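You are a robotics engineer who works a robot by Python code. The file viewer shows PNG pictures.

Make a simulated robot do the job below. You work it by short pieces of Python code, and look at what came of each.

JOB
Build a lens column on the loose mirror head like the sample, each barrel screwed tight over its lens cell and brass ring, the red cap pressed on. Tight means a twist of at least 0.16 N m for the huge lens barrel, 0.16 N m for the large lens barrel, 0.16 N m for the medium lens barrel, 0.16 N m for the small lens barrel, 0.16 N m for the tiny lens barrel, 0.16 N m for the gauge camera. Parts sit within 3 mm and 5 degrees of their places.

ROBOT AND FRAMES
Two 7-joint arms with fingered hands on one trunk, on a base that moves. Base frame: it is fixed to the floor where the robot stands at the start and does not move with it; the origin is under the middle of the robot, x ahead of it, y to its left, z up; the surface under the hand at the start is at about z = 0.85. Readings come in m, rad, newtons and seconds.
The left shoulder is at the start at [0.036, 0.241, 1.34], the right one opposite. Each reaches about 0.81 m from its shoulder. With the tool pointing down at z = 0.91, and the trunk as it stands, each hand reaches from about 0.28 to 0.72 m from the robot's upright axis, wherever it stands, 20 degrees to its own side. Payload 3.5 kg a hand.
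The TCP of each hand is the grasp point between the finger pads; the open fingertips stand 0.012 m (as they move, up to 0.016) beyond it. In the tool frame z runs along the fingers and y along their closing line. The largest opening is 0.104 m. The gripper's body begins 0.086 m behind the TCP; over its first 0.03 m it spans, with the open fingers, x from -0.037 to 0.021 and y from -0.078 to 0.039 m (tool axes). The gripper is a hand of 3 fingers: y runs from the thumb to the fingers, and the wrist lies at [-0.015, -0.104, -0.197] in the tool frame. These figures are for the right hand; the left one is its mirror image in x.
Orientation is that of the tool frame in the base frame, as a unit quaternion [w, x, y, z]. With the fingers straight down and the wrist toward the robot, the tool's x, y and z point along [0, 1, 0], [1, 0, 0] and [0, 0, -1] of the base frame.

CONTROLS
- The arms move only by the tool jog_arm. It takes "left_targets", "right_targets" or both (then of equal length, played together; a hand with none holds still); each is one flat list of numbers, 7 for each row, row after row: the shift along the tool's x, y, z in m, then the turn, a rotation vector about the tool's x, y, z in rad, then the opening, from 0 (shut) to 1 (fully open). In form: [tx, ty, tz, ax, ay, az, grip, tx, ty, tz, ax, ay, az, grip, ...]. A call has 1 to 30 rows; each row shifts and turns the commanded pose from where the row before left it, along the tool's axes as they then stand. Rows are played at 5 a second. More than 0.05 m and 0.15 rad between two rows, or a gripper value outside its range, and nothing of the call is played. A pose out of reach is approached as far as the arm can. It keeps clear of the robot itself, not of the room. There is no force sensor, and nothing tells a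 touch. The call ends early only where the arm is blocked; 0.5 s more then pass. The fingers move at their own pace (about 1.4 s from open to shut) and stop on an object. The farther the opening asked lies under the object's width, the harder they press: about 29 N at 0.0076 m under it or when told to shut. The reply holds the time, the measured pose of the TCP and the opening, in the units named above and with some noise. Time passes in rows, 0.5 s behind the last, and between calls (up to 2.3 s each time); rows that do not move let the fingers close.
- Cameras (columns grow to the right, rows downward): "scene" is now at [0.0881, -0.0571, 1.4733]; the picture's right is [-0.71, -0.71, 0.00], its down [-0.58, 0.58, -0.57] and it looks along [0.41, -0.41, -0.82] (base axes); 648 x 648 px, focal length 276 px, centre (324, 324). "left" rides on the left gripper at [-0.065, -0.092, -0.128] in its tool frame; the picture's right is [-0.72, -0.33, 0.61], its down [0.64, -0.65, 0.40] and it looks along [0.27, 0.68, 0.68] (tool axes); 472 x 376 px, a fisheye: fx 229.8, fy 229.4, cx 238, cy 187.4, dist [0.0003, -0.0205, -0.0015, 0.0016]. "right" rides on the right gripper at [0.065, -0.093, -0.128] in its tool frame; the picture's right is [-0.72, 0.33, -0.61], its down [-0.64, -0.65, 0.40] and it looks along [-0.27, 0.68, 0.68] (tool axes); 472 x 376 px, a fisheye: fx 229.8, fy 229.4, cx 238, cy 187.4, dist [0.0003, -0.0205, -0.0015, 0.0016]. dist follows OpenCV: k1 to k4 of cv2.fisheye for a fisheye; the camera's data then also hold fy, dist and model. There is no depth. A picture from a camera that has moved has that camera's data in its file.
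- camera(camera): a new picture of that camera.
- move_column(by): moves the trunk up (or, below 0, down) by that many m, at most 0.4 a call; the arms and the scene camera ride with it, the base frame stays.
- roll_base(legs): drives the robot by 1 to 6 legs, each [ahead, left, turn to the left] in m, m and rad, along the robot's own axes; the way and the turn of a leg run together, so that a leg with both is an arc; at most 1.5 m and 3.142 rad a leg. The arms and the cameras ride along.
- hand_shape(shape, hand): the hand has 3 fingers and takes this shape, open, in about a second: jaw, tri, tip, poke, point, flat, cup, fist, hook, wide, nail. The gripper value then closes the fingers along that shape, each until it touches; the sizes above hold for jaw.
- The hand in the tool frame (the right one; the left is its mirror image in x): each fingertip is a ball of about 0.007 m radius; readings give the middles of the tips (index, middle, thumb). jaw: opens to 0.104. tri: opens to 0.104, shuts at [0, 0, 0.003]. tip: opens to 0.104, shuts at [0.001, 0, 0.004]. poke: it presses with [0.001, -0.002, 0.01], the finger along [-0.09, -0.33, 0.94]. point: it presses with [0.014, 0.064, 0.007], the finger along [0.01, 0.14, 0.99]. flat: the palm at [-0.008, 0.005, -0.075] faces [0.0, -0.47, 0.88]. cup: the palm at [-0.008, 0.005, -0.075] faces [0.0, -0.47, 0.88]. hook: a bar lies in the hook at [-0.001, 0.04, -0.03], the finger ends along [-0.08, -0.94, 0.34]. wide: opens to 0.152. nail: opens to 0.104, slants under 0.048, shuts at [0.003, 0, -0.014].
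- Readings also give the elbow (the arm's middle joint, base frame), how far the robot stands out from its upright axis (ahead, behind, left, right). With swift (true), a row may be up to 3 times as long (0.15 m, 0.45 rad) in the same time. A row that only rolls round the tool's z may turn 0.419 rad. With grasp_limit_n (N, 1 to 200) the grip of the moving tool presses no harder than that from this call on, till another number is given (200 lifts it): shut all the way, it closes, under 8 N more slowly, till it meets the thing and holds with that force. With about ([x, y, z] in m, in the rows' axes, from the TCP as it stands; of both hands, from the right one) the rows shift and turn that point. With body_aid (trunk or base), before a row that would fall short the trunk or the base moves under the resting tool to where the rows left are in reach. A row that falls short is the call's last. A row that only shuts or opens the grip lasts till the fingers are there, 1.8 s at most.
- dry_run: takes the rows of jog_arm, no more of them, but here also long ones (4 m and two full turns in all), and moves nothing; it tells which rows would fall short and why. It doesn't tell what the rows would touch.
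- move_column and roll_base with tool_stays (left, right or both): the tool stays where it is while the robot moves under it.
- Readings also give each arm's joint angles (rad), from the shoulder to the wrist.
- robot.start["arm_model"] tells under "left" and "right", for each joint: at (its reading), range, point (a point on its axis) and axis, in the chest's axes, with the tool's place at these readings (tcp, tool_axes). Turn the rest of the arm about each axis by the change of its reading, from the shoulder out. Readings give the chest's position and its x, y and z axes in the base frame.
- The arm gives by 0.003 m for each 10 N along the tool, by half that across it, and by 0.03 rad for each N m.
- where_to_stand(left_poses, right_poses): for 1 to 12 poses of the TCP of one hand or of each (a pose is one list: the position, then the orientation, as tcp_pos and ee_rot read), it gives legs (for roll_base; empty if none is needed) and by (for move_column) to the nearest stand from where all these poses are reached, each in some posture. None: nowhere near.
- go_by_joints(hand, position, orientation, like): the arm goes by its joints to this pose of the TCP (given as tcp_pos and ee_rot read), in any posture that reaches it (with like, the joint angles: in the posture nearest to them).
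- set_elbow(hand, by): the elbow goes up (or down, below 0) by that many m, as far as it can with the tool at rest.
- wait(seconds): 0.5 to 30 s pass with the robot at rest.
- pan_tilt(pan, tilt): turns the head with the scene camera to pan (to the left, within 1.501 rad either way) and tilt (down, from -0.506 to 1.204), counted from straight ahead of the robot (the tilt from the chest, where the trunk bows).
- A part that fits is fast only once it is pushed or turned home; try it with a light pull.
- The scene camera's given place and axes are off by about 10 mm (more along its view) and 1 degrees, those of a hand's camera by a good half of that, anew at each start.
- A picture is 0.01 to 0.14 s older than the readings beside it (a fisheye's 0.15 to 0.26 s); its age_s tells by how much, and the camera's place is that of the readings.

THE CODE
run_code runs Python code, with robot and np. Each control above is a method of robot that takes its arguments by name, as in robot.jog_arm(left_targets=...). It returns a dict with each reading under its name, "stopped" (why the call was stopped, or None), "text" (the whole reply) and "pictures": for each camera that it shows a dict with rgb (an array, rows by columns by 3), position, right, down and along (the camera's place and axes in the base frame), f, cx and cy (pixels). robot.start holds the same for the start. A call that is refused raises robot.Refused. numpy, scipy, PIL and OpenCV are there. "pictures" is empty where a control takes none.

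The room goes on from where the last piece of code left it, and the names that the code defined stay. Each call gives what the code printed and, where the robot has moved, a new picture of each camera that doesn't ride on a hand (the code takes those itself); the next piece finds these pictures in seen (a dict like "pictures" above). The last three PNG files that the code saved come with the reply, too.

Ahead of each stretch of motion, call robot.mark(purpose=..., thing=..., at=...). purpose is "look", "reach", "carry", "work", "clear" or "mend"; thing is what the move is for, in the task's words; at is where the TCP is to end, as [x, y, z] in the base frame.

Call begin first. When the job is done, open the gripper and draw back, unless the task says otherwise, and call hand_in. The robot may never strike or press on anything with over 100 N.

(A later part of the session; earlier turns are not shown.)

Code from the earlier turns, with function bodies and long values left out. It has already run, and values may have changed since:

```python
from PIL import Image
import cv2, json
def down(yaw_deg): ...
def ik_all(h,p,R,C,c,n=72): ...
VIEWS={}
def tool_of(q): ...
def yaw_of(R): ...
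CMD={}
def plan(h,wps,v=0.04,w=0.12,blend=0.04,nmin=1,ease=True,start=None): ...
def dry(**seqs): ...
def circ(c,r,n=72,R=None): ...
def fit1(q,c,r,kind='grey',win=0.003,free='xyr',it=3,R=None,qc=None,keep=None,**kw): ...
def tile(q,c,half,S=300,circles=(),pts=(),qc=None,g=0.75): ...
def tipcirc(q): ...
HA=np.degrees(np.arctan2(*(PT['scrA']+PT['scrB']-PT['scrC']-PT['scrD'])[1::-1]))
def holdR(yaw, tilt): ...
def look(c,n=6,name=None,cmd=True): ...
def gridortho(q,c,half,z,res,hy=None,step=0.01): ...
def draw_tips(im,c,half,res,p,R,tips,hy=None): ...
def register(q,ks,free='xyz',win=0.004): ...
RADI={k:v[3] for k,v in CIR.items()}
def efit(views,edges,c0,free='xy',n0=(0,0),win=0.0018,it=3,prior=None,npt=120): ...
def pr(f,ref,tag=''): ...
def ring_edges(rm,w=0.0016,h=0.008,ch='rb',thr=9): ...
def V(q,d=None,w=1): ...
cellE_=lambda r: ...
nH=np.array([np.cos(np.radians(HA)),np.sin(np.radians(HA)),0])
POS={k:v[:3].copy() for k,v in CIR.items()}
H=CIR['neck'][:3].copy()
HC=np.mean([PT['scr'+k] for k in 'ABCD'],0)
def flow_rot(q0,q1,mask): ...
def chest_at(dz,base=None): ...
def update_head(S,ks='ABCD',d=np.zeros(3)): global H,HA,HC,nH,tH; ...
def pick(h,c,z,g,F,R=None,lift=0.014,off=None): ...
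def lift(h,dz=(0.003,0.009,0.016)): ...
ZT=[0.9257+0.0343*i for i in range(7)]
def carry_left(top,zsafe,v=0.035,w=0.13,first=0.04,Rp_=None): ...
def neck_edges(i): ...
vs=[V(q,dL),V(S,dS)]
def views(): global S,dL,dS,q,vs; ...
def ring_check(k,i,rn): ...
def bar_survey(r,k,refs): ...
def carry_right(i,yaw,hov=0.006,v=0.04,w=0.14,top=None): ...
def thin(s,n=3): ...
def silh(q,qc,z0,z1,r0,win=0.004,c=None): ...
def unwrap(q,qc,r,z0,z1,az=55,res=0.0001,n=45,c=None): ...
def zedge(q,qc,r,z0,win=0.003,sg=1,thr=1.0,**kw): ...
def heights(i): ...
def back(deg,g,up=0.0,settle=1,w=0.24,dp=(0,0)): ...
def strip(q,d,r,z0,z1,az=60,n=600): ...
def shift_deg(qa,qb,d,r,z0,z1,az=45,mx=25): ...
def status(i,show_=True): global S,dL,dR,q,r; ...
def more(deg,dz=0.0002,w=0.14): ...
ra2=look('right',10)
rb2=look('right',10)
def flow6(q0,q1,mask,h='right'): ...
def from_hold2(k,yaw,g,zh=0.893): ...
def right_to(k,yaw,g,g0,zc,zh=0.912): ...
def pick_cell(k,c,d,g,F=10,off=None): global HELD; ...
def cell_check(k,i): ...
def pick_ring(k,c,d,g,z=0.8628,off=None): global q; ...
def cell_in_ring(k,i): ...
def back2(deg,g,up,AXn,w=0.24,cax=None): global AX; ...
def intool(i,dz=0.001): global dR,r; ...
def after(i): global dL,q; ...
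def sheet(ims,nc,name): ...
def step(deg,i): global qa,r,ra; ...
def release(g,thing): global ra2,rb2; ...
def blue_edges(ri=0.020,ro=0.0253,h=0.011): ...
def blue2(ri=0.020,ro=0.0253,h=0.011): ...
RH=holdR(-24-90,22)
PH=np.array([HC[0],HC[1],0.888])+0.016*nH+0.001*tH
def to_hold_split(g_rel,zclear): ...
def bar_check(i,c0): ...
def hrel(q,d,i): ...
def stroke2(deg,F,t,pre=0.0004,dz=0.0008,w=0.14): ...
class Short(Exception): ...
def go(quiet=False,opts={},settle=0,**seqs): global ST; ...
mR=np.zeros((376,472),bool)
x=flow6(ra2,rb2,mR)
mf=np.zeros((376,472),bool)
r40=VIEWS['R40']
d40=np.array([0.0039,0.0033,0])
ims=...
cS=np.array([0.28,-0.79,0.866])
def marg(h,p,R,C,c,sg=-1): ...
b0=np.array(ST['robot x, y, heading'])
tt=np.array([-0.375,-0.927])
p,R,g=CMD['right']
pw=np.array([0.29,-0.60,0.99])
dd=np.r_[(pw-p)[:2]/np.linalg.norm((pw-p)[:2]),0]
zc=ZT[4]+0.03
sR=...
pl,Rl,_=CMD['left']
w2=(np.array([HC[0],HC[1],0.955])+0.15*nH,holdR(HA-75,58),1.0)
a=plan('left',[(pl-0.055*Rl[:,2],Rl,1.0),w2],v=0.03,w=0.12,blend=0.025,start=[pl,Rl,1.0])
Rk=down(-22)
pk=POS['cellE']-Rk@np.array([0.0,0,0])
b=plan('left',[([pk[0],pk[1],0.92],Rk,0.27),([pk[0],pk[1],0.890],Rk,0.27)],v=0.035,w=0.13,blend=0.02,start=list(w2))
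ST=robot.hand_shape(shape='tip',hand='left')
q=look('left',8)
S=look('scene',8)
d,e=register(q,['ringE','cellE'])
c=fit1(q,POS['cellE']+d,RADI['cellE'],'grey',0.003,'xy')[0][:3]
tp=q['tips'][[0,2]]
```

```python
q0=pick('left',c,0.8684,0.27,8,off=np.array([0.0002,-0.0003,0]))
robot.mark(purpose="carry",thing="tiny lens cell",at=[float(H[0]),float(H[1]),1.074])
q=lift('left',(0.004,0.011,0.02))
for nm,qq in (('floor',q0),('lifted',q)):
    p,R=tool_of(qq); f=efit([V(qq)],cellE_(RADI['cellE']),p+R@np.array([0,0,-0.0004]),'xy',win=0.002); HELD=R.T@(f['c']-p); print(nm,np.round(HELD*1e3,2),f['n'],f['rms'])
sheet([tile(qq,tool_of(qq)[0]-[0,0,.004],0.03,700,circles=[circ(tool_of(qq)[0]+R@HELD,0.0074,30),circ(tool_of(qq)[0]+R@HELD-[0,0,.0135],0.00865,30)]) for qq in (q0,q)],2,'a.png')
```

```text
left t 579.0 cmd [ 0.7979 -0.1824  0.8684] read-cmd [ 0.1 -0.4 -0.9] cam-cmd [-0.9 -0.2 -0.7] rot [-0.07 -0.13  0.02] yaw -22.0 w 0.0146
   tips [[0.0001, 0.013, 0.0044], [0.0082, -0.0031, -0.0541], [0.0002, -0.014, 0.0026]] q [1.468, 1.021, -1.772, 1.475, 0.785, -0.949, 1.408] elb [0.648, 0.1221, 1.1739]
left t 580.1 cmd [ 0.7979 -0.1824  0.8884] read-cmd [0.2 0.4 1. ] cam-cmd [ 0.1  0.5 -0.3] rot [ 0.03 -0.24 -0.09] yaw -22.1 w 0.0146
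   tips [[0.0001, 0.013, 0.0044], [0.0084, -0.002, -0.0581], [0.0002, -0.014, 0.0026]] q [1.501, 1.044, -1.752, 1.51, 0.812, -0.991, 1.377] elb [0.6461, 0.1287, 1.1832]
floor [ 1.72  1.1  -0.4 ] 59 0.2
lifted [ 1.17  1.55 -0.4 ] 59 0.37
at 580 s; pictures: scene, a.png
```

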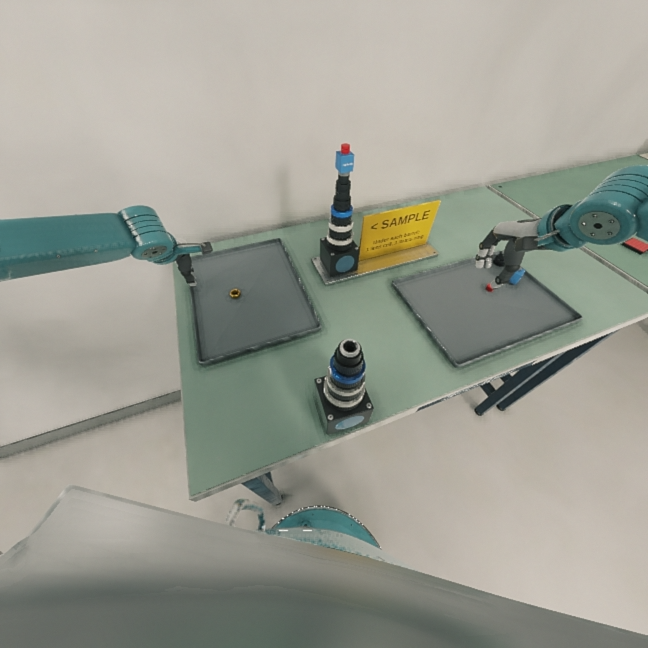

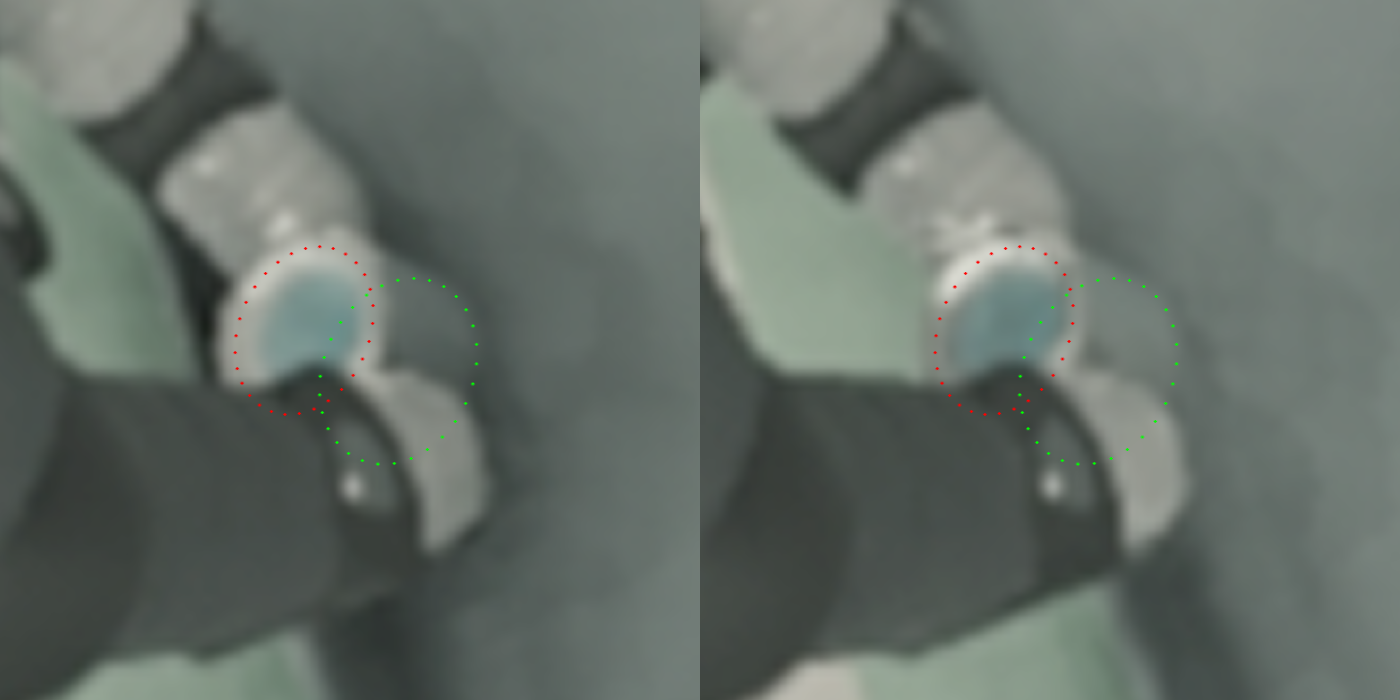

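```python
HELD=np.array([0.0007,0.0004,-0.0016])
s=carry_left([H[0]-0.0006,H[1]+0.0003,ZT[4]+0.0178],ZT[4]+0.036,v=0.033,w=0.12,first=0.05); dry(left=s)
go(left=s,settle=5); views(); T=np.array([H[0],H[1],ZT[4]])
sheet([tile(v[0],T+[0,0,.006],0.03,750,circles=[circ(T,0.00935,30),circ(T-[0,0,.005],0.01265,30)],qc=v[1]) for v in vs],2,'b.png')
fc,fn=cell_check('cellE',4)
```

```text
25 rows: every row is in reach
left t 586.2 cmd [ 0.3267 -0.228   1.0791] read-cmd [2.4 0.9 0.2] cam-cmd [0.2 2.4 1.1] rot [-0.19 -0.07  0.22] yaw -159.8 w 0.0146
   tips [[0.0001, 0.013, 0.0044], [0.0084, -0.002, -0.0581], [0.0002, -0.014, 0.0026]] q [1.805, 0.62, -1.496, 2.073, 1.972, -1.052, -0.426] elb [0.6199, -0.0001, 1.2493]
left reg [-0.2   0.29  0.04] 0.22 {'A': (24, 50), 'B': (4, 7), 'C': (0, 4), 'D': (24, 40)}
scene reg [-0.06 -0.03  0.  ] 0.15 {'A': (24, 57), 'B': (0, 5), 'C': (24, 65), 'D': (24, 59)}
neck [-0.46 -0.8  -0.17] tilt [0. 0.] bias 0.0 dr 0.0 n 139 rms 0.29
cell top [-1.09  0.74 18.14] tilt [0. 0.] bias 0.0 dr 0.0 n 76 rms 0.29
cell tilt [-7.800e-01 -1.000e-02  1.763e+01] tilt [ 2.4 11.1] bias 0.0 dr 0.0 n 72 rms 0.2
  -> foot [-1.33 -2.63  4.13]
cell foot [-0.63  0.37 18.14] tilt [0. 0.] bias 0.0 dr 0.0 n 67 rms 0.18
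in tool [-0.2  0.8 -1.9]
at 586 s; pictures: scene, b.png, a.png
```

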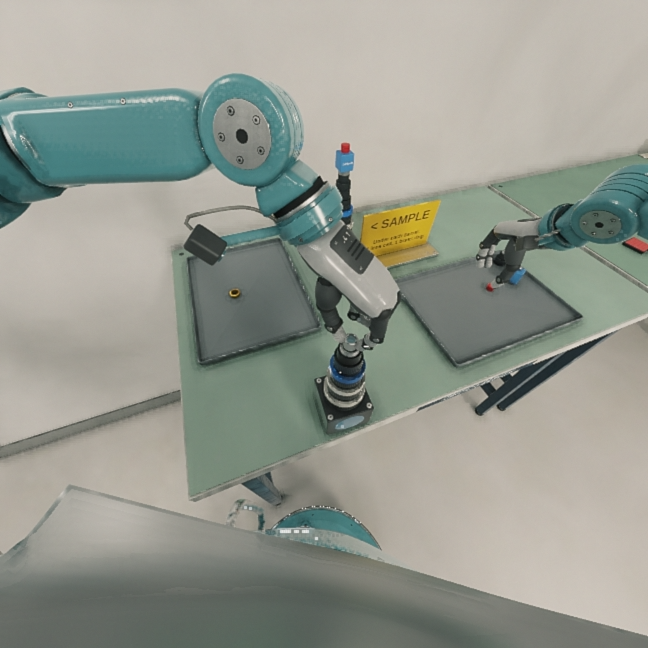

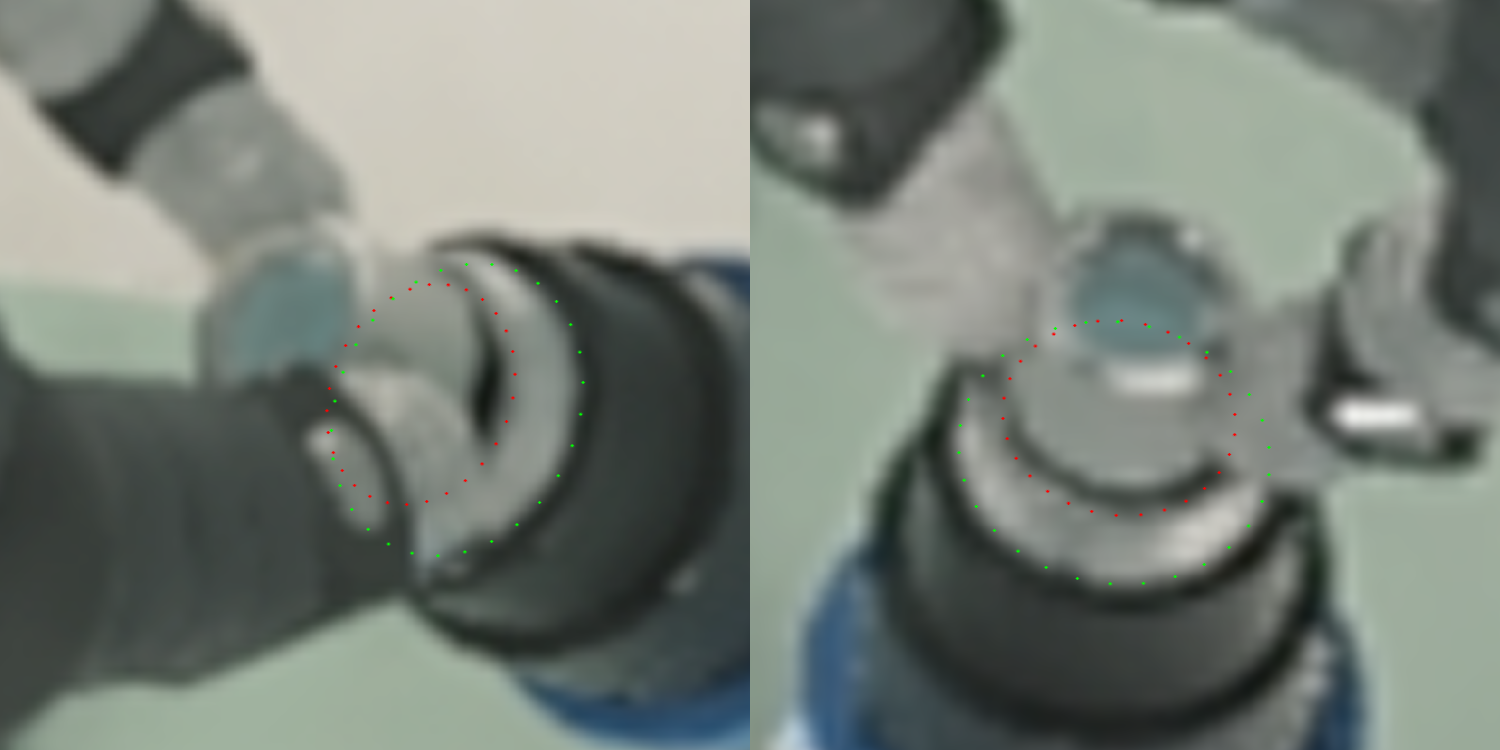

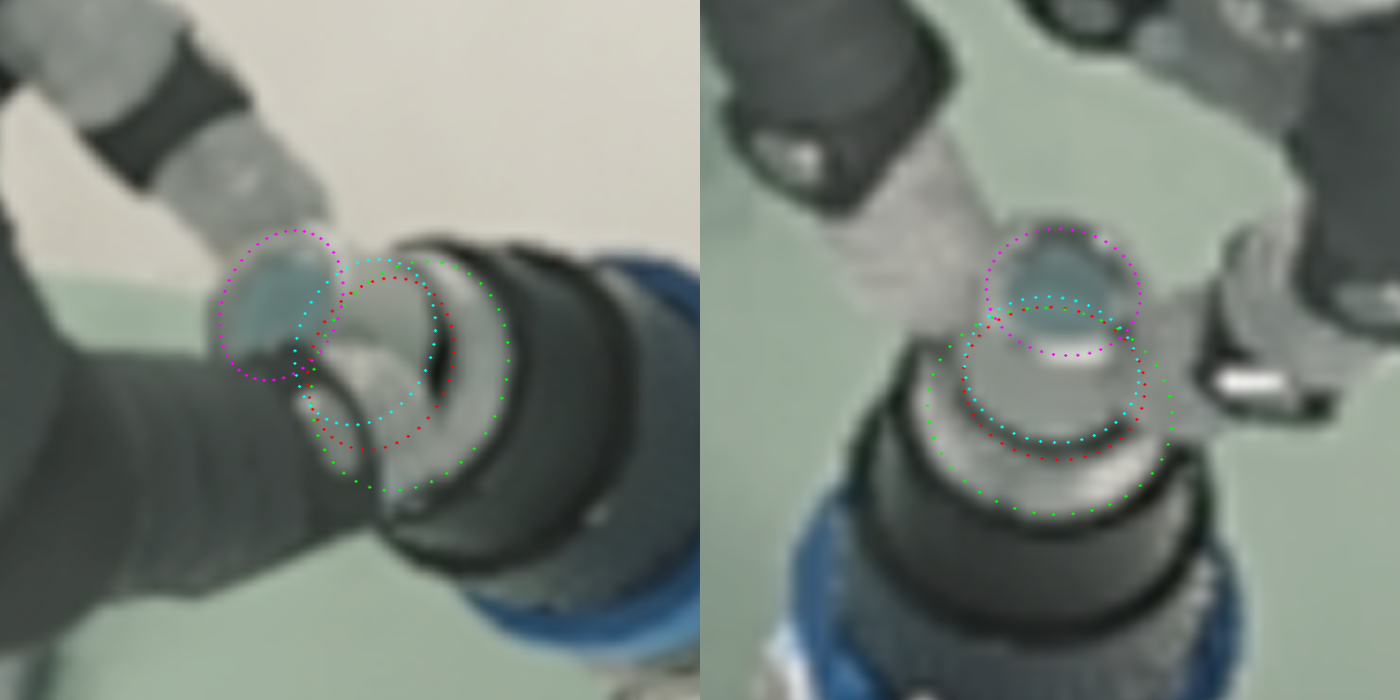

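```python
p,R,g=CMD['left']; p1=p+np.array([0.0004,-0.0008,0])
go(left=[(p1-[0,0,z],R,0.0) for z in (0.0015,0.003)],settle=3); views(); HELD=np.array([-0.0002,0.0008,-0.0019]); fc,fn=cell_check('cellE',4)
for v,nm in zip(vs,'LS'): pr(efit([v],neck_edges(4)[1:],T,'xy',win=0.0015),T,'neck foot '+nm)
```

```text
left t 587.3 cmd [ 0.3271 -0.2288  1.0761] read-cmd [-1.   0.9 -0.3] cam-cmd [0.9 1.6 0.9] rot [-0.12 -0.02  0.2 ] yaw -159.8 w 0.0146
   tips [[0.0001, 0.013, 0.0044], [0.0084, -0.002, -0.0581], [0.0002, -0.014, 0.0026]] q [1.798, 0.621, -1.499, 2.075, 1.965, -1.047, -0.426] elb [0.6193, 0.0012, 1.2506]
left reg [ 0.15 -0.58  0.07] 0.16 {'A': (24, 51), 'B': (4, 8), 'C': (0, 6), 'D': (24, 40)}
scene reg [-0.05 -0.03  0.  ] 0.15 {'A': (24, 57), 'B': (1, 4), 'C': (24, 65), 'D': (24, 60)}
neck [-0.28 -0.06  0.35] tilt [0. 0.] bias 0.0 dr 0.0 n 69 rms 0.3
cell top [-1.15  0.76 14.86] tilt [0. 0.] bias 0.0 dr 0.0 n 78 rms 0.31
cell tilt [-2.01  2.57 19.44] tilt [-43.   10.3] bias 0.0 dr 0.0 n 87 rms 0.28
  -> foot [8.13 0.14 5.94]
cell foot [-0.34 -0.03 14.86] tilt [0. 0.] bias 0.0 dr 0.0 n 66 rms 0.29
in tool [-0.2  0.9 -1.7]
neck foot L [ 0.02 -0.86  0.  ] tilt [0. 0.] bias 0.0 dr 0.0 n 37 rms 0.25
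neck foot S [ 0.07 -0.26  0.  ] tilt [0. 0.] bias 0.0 dr 0.0 n 40 rms 0.11
at 587 s; pictures: scene, a.png
```

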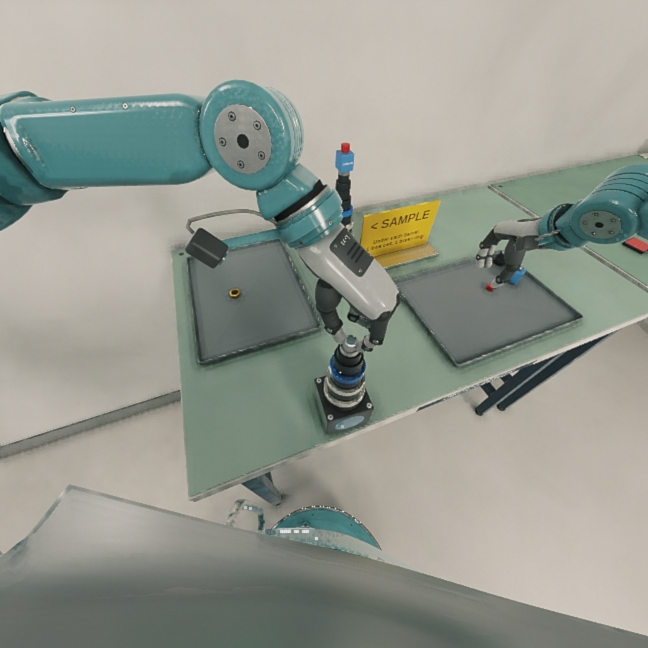

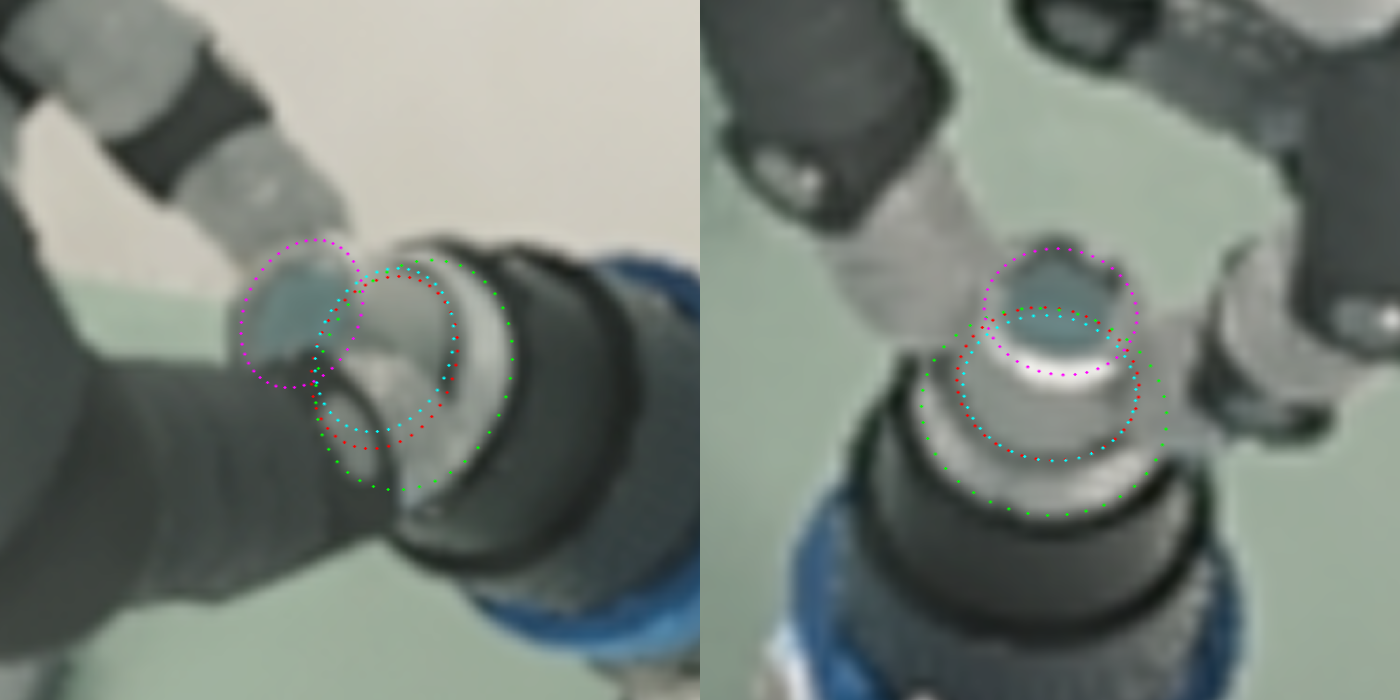

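```python
p,R,g=CMD['left']; p1=p+np.array([0.0004,-0.0004,0])
go(left=[(p1-[0,0,z],R,0.0) for z in (0.0006,0.0018,0.0033)],settle=3); views(); fc,fn=cell_check('cellE',4)
```

```text
left t 588.6 cmd [ 0.3274 -0.2292  1.0728] read-cmd [ 2.1  0.8 -0.2] cam-cmd [0.4 1.3 0.5] rot [-0.18 -0.05  0.16] yaw -159.8 w 0.0146
   tips [[0.0001, 0.013, 0.0044], [0.0084, -0.002, -0.0581], [0.0002, -0.014, 0.0026]] q [1.791, 0.621, -1.503, 2.073, 1.958, -1.045, -0.433] elb [0.6186, -0.0004, 1.2471]
left reg [-0.59 -0.05  0.17] 0.18 {'A': (24, 54), 'B': (5, 8), 'C': (0, 4), 'D': (24, 41)}
scene reg [-0.05 -0.03  0.  ] 0.15 {'A': (24, 57), 'B': (1, 4), 'C': (24, 64), 'D': (24, 59)}
neck [-0.58  0.9   1.49] tilt [0. 0.] bias 0.0 dr 0.0 n 64 rms 0.29
cell top [1.000e-02 3.000e-01 1.197e+01] tilt [0. 0.] bias 0.0 dr 0.0 n 99 rms 0.29
cell tilt [ 0.12  0.36 12.07] tilt [1.  3.4] bias 0.0 dr 0.0 n 106 rms 0.3
  -> foot [-0.11 -0.44 -1.43]
cell foot [ 2.02 -1.27 11.97] tilt [0. 0.] bias 0.0 dr 0.0 n 35 rms 0.28
in tool [-0.6  0.7 -2.2]
at 589 s; pictures: scene, a.png
```

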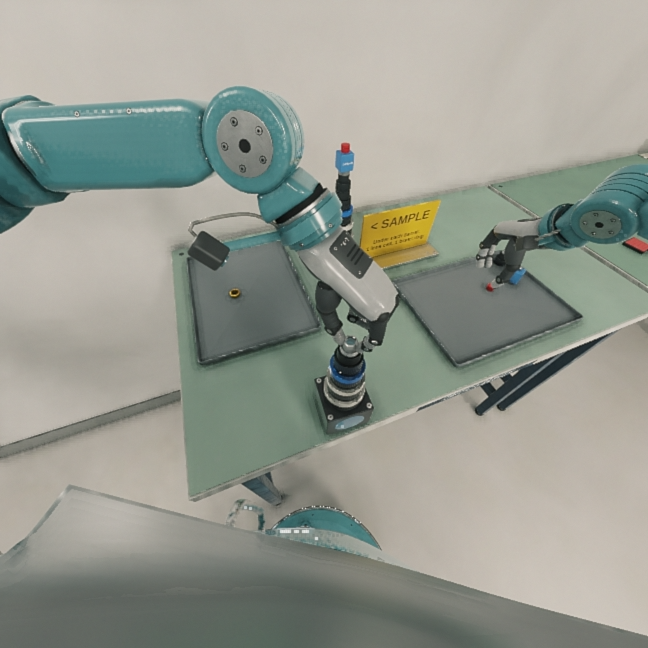

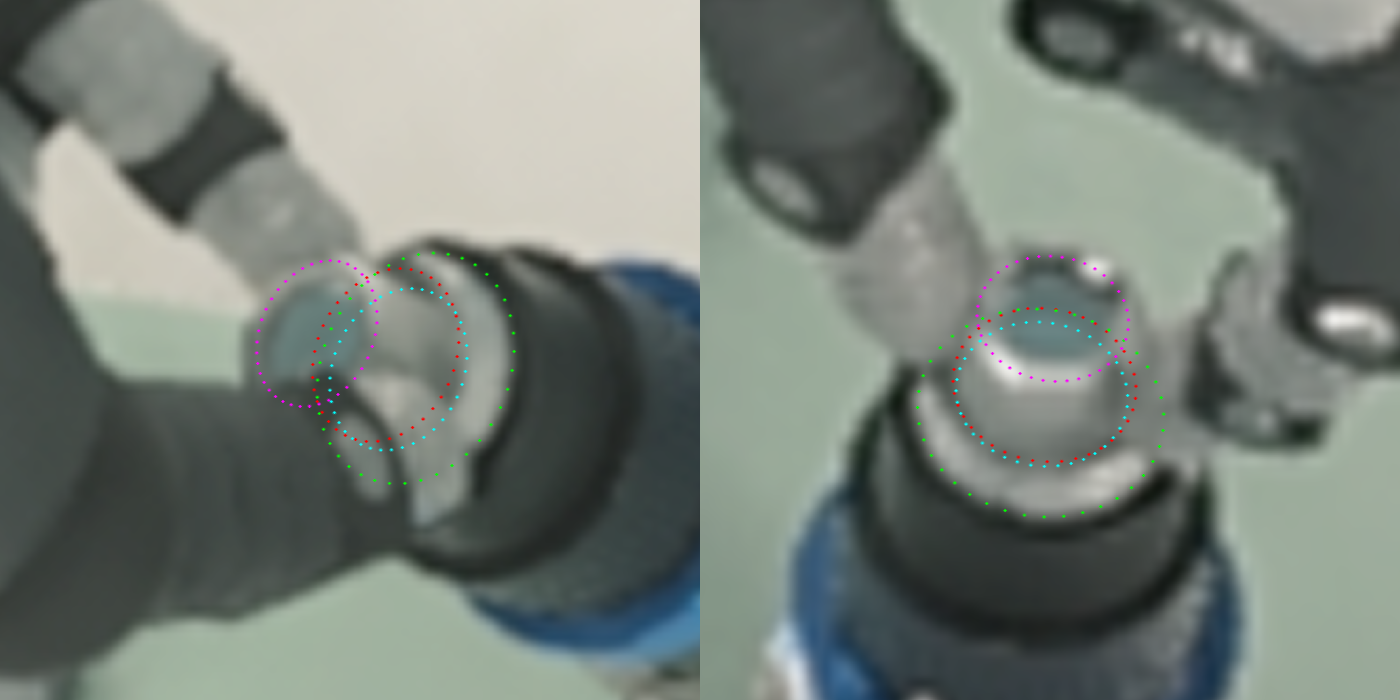

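```python
p,R,g=CMD['left']; p1=p-[0,0,0.0008]
go(left=[(p1,R,0.0)],quiet=True)
robot.mark(purpose="clear",thing="tiny lens cell",at=[float(v) for v in p1])
go(left=[(p1,R,0.27)],settle=1); views()
fc=efit(vs,cellE_(RADI['cellE']),T+[0,0,0.0085],'xyz',win=0.002); pr(fc,T,'cell top')
sheet([tile(v[0],T+[0,0,.006],0.03,750,circles=[circ(T+[0,0,.0085],0.0074,30),circ(T-[0,0,.005],0.01265,30)],qc=v[1]) for v in vs],2,'a.png')
```

```text
left t 590.8 cmd [ 0.3274 -0.2292  1.072 ] read-cmd [ 1.9  1.  -0.1] cam-cmd [0.6 1.6 0.3] rot [-0.09  0.    0.21] yaw -159.8 w 0.0277
   tips [[-0.0004, 0.0207, 0.0037], [0.0097, -0.0036, -0.0477], [0.0002, -0.0214, 0.0034]] q [1.789, 0.621, -1.504, 2.073, 1.957, -1.044, -0.433] elb [0.6186, -0.0004, 1.2471]
left reg [-0.57 -0.05  0.34] 0.24 {'A': (24, 48), 'B': (0, 7), 'C': (0, 1), 'D': (24, 41)}
scene reg [-0.05 -0.03  0.  ] 0.15 {'A': (24, 57), 'B': (0, 5), 'C': (24, 64), 'D': (24, 59)}
cell top [0.36 0.28 9.16] tilt [0. 0.] bias 0.0 dr 0.0 n 145 rms 0.3
at 591 s; pictures: scene, a.png
```

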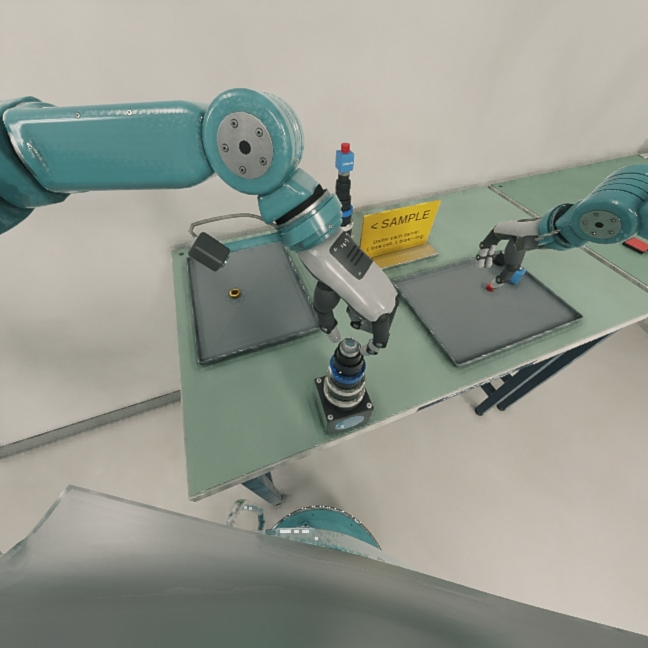

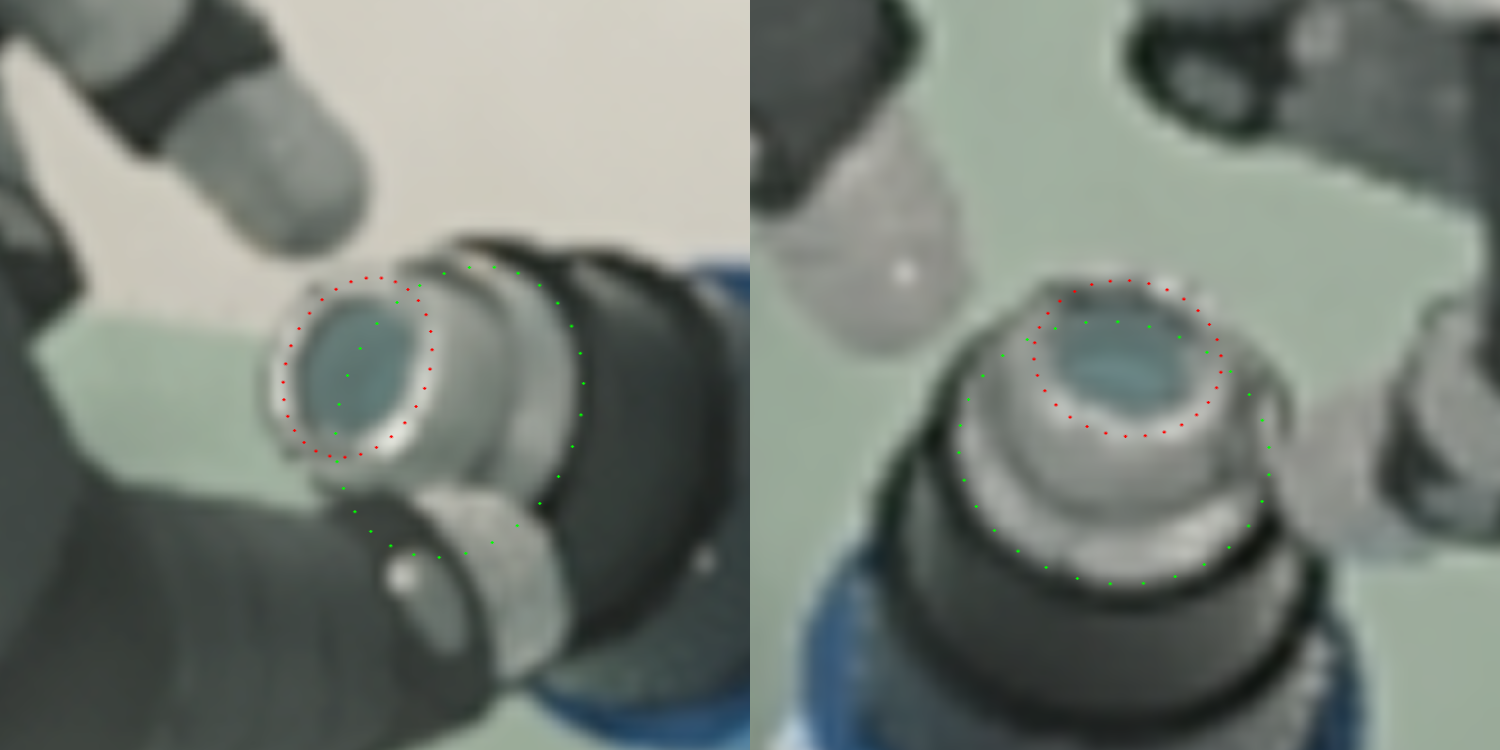

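```python
import inspect
p,R,_=CMD['left']; k='ringE'; yaw=-80; Rk=down(yaw); pk=POS[k]-Rk@np.array([-0.0005,-0.001,0]); y0=yaw_of(R); zs=1.072+0.03
d=np.r_[(pk-p)[:2]/np.linalg.norm((pk-p)[:2]),0]
s=plan('left',[([p[0],p[1],zs],None,0.9),(np.r_[p[:2],zs+0.004]+0.07*d,down(y0+0.25*(yaw-y0)),0.7),([pk[0],pk[1],0.91],Rk,0.34),([pk[0],pk[1],0.882],Rk,0.34)],v=0.04,w=0.14,blend=0.02,start=[p,R,1.0])
print(y0,len(s)); dry(left=s)
Image.fromarray(gridortho(look('scene',6),POS[k],0.075,0.8637,0.0002)).save('a.png')
```

```text
-160.00009201914054 15
15 rows: every row is in reach
at 591 s; pictures: scene, a.png
```

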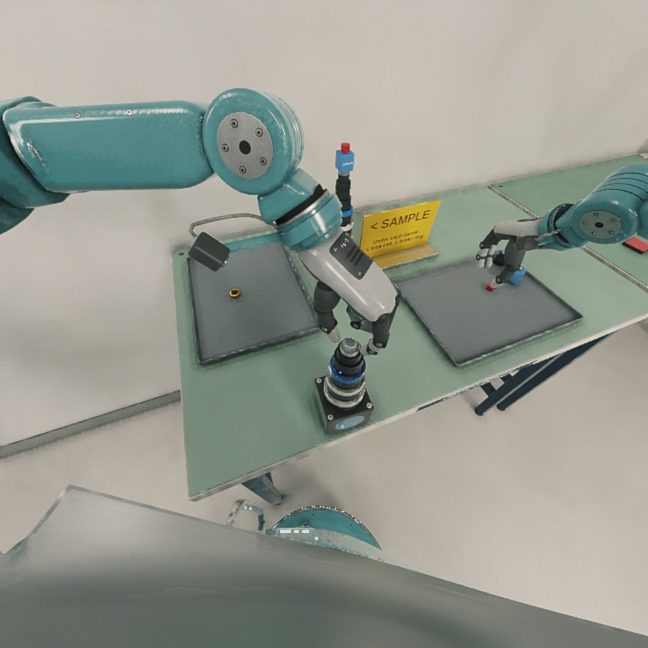

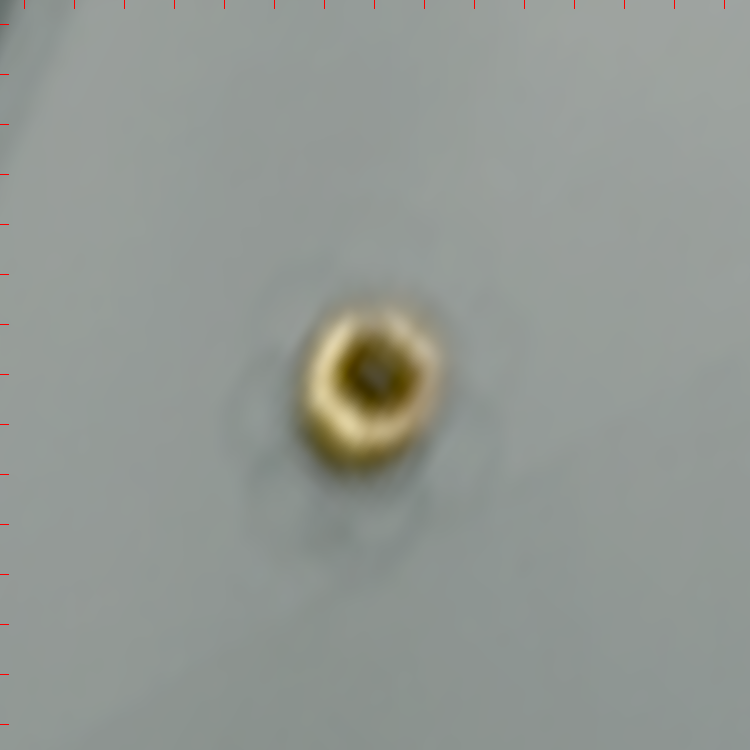

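```python
robot.mark(purpose="clear",thing="tiny lens cell",at=[float(v) for v in p])
ST=robot.hand_shape(shape='nail',hand='left'); CMD['left'][2]=1.0
robot.mark(purpose="reach",thing="tiny brass ring",at=[float(pk[0]),float(pk[1]),0.8464])
go(left=s,settle=3)
q=look('left',8)
f=efit([V(q)],ring_edges(RADI['ringE']),POS['ringE'],'xy',win=0.003); pr(f,POS['ringE'],'ring xy')
f=efit([V(q)],ring_edges(RADI['ringE']),f['c'],'xyz',win=0.0015); pr(f,POS['ringE'],'ring xyz')
f2=efit([V(q)],ring_edges(RADI['ringE']),np.r_[f['c'][:2],0.8637],'xye',win=0.0015); pr(f2,POS['ringE'],'ring xye')
Image.fromarray(np.hstack([tile(q,f['c'],0.04,700,pts=f['pts'][0]),cv2.resize(q['rgb'],(879,700))])).save('a.png')
```

```text
left t 595.7 cmd [ 0.7123 -0.2438  0.882 ] read-cmd [ 2.1  0.  -0.1] cam-cmd [ 2.7 -0.6  0.1] rot [-0.25  0.12 -0.38] yaw -80.4 w 0.0362
   tips [[-0.0021, 0.0258, -0.0139], [0.0097, -0.0038, -0.0468], [-0.0021, -0.0269, -0.0152]] q [1.473, 1.009, -1.724, 1.452, 1.471, -0.578, 0.037] elb [0.6447, 0.1155, 1.1737]
ring xy [-0.5  -0.47  0.  ] tilt [0. 0.] bias 0.0 dr 0.0 n 123 rms 0.3
ring xyz [ 1.22 -2.32 -3.25] tilt [0. 0.] bias 0.0 dr 0.0 n 139 rms 0.27
ring xye [ 0.87 -2.16 -0.02] tilt [0. 0.] bias -1.24 dr 0.0 n 50 rms 0.3
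at 596 s; pictures: scene, a.png
```

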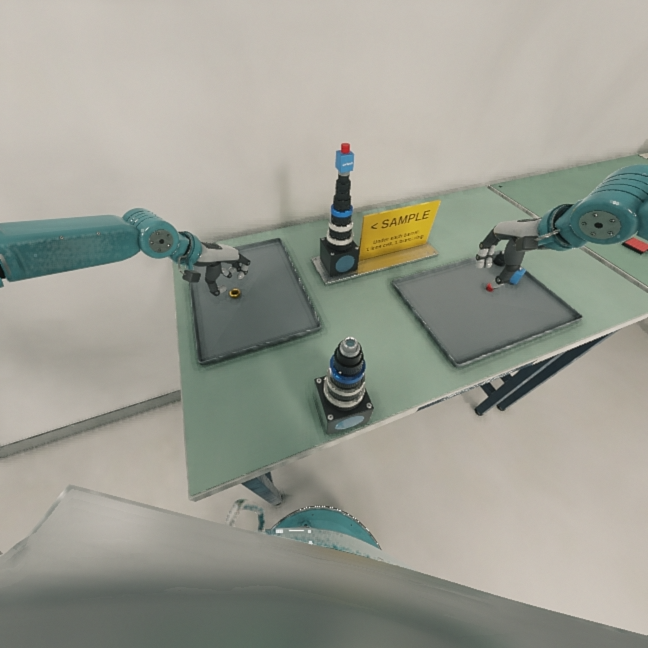

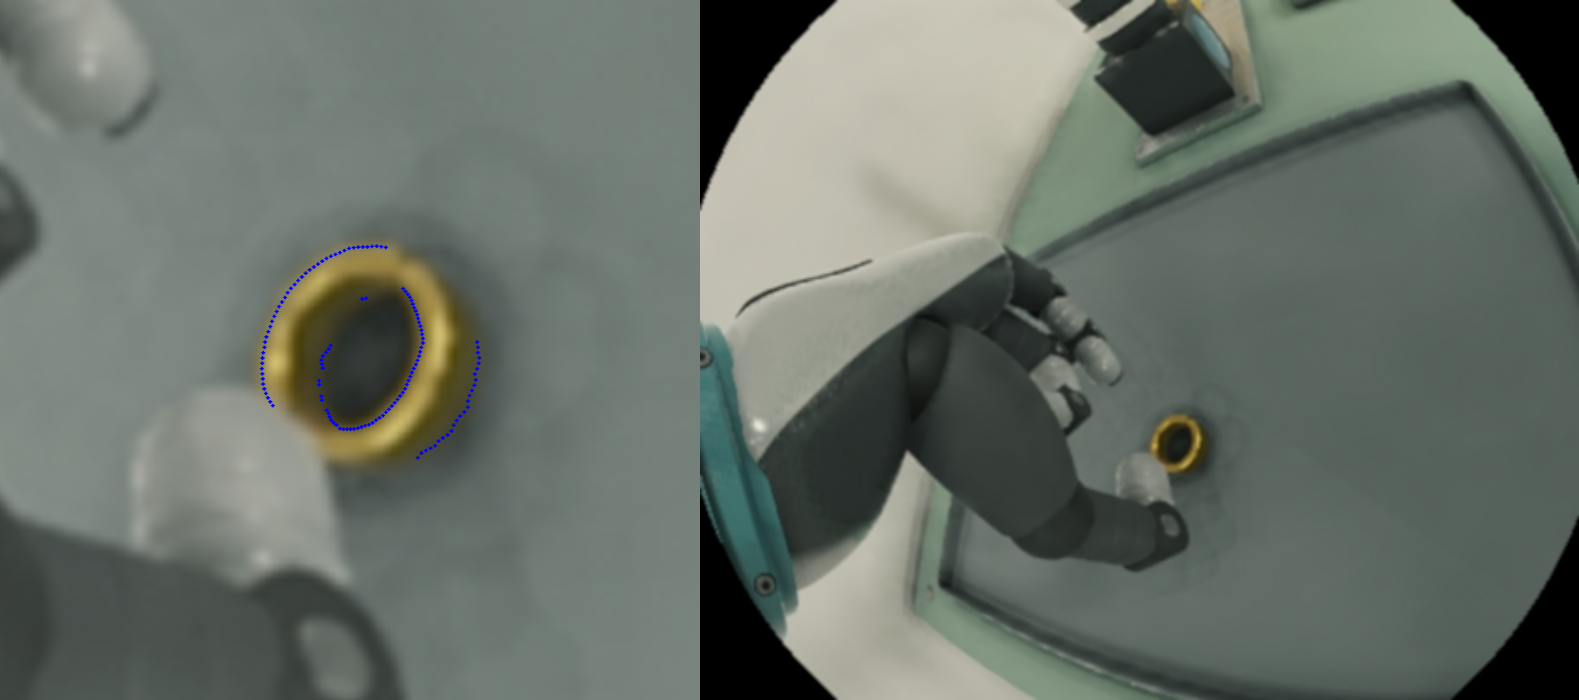

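```python
f2=efit([V(q)],ring_edges(RADI['ringE']),POS['ringE']+[-0.0005,-0.0005,0],'xye',win=0.0015); pr(f2,POS['ringE'],'ring xye')
c=f2['c']; p,R,g=CMD['left']; e=c-R@np.array([-0.0005,-0.001,0]); e[2]=0.854
go(left=plan('left',[(e,R,g)],v=0.012),settle=3)
q=look('left',8)
f=efit([V(q)],ring_edges(RADI['ringE']),c,'xy',win=0.002); pr(f,c,'ring xy')
f2=efit([V(q)],ring_edges(RADI['ringE']),f['c'],'xye',win=0.0015); pr(f2,c,'ring xye')
f3=efit([V(q)],ring_edges(RADI['ringE']),f['c'],'xyz',win=0.0015); pr(f3,c,'ring xyz')
p,R=tool_of(q); print('in tool',R.T@(f2['c']-p)*1e3)
Image.fromarray(np.hstack([tile(q,f['c'],0.04,700,pts=f2['pts'][0]),tile(look('scene'),f['c'],0.05,700)])).save('a.png')
```

```text
ring xye [-0.42 -0.75  0.  ] tilt [0. 0.] bias -0.37 dr 0.0 n 141 rms 0.22
left t 597.2 cmd [ 0.7118 -0.2446  0.854 ] read-cmd [ 0.6 -0.7 -0.4] cam-cmd [ 1.4 -1.  -0.4] rot [-0.31  0.1   0.15] yaw -79.9 w 0.0362
   tips [[-0.0021, 0.0258, -0.0139], [0.0097, -0.0038, -0.0468], [-0.0005, -0.025, -0.0152]] q [1.414, 0.976, -1.728, 1.403, 1.452, -0.52, 0.04] elb [0.6452, 0.1093, 1.1629]
ring xy [0.07 0.99 0.  ] tilt [0. 0.] bias 0.0 dr 0.0 n 96 rms 0.28
ring xye [0.33 0.7  0.  ] tilt [0. 0.] bias -0.39 dr 0.0 n 109 rms 0.2
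ring xyz [ 1.7  -0.67 -2.23] tilt [0. 0.] bias 0.0 dr 0.0 n 111 rms 0.28
in tool [-0.01140524 -1.63602462 -9.67207787]
at 597 s; pictures: scene, a.png
```

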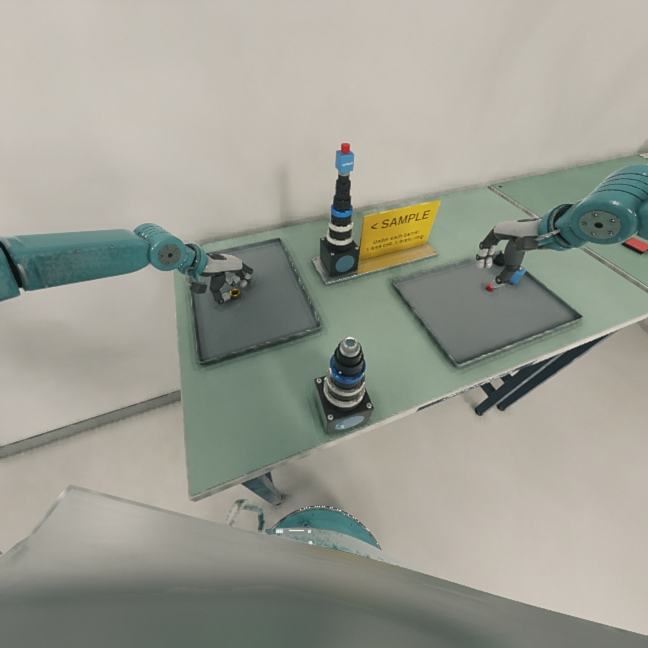

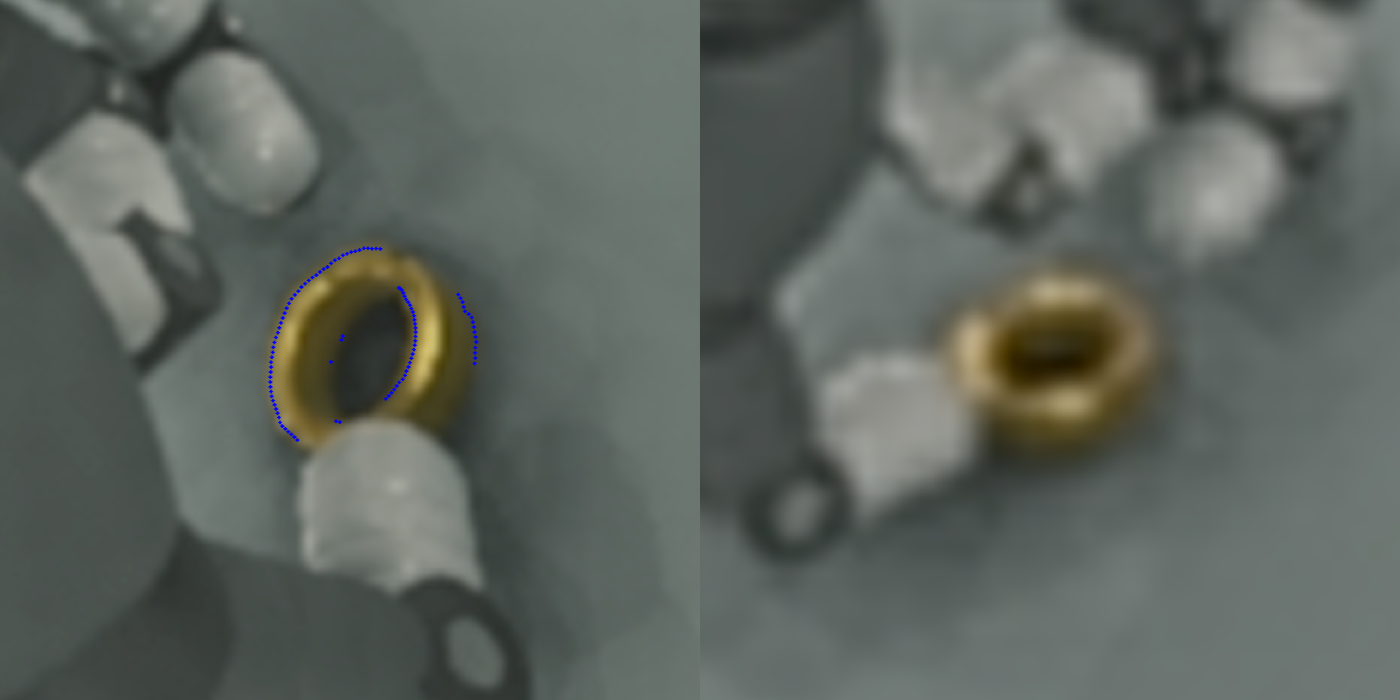

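```python
c=f2['c']; p,R,g=CMD['left']; e=c-R@np.array([-0.001,-0.001,0]); e[2]=0.8464
go(left=[(e+[0,0,0.003],R,g),(e,R,g),(e,R,g),(e,R,0.0)],opts=dict(grasp_limit_n=5),settle=1)
robot.mark(purpose="carry",thing="tiny brass ring",at=[float(H[0]),float(H[1]),float(ZT[4]-0.007)])
q=lift('left',(0.005,0.012,0.020))
p,R=tool_of(q); g0=p+R@np.array([-0.001,0.0007,-0.016])
f=efit([V(q)],ring_edges(RADI['ringE']),g0,'xy',win=0.002); pr(f,g0,'ring xy')
f3=efit([V(q)],ring_edges(RADI['ringE']),f['c'],'xyabe',win=0.0015); pr(f3,g0,'ring xyabe'); print('in tool',R.T@(f3['c']-p)*1e3)
Image.fromarray(np.hstack([tile(q,f['c'],0.04,700,pts=f3['pts'][0]),tile(look('scene'),f['c'],0.05,700)])).save('a.png')
```

```text
left t 598.8 cmd [ 0.7127 -0.2439  0.8464] read-cmd [1.8 0.9 0.3] cam-cmd [ 1.6  0.2 -0.1] rot [-0.18  0.12  0.17] yaw -79.8 w 0.0221
   tips [[-0.0029, 0.0162, -0.0146], [0.0097, -0.0038, -0.0468], [-0.002, -0.0202, -0.0147]] q [1.398, 0.97, -1.726, 1.389, 1.457, -0.506, 0.028] elb [0.6435, 0.1088, 1.1565]
left t 600.0 cmd [ 0.7127 -0.2439  0.8664] read-cmd [ 2.1  1.3 -0.8] cam-cmd [ 0.8 -0.3 -0.3] rot [-0.19  0.23  0.18] yaw -79.8 w 0.0194
   tips [[-0.0026, 0.0166, -0.0145], [0.0086, -0.0039, -0.0562], [-0.002, -0.018, -0.0157]] q [1.454, 0.991, -1.751, 1.428, 1.464, -0.534, 0.047] elb [0.6423, 0.1134, 1.1708]
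ring xy [-0.47 -0.43  0.  ] tilt [0. 0.] bias 0.0 dr 0.0 n 116 rms 0.34
ring xyabe [-0.28 -0.64  0.  ] tilt [ 0.6 -2.3] bias -0.49 dr 0.0 n 145 rms 0.26
in tool [ -1.38169814   1.28062125 -15.9999985 ]
at 600 s; pictures: scene, a.png
```

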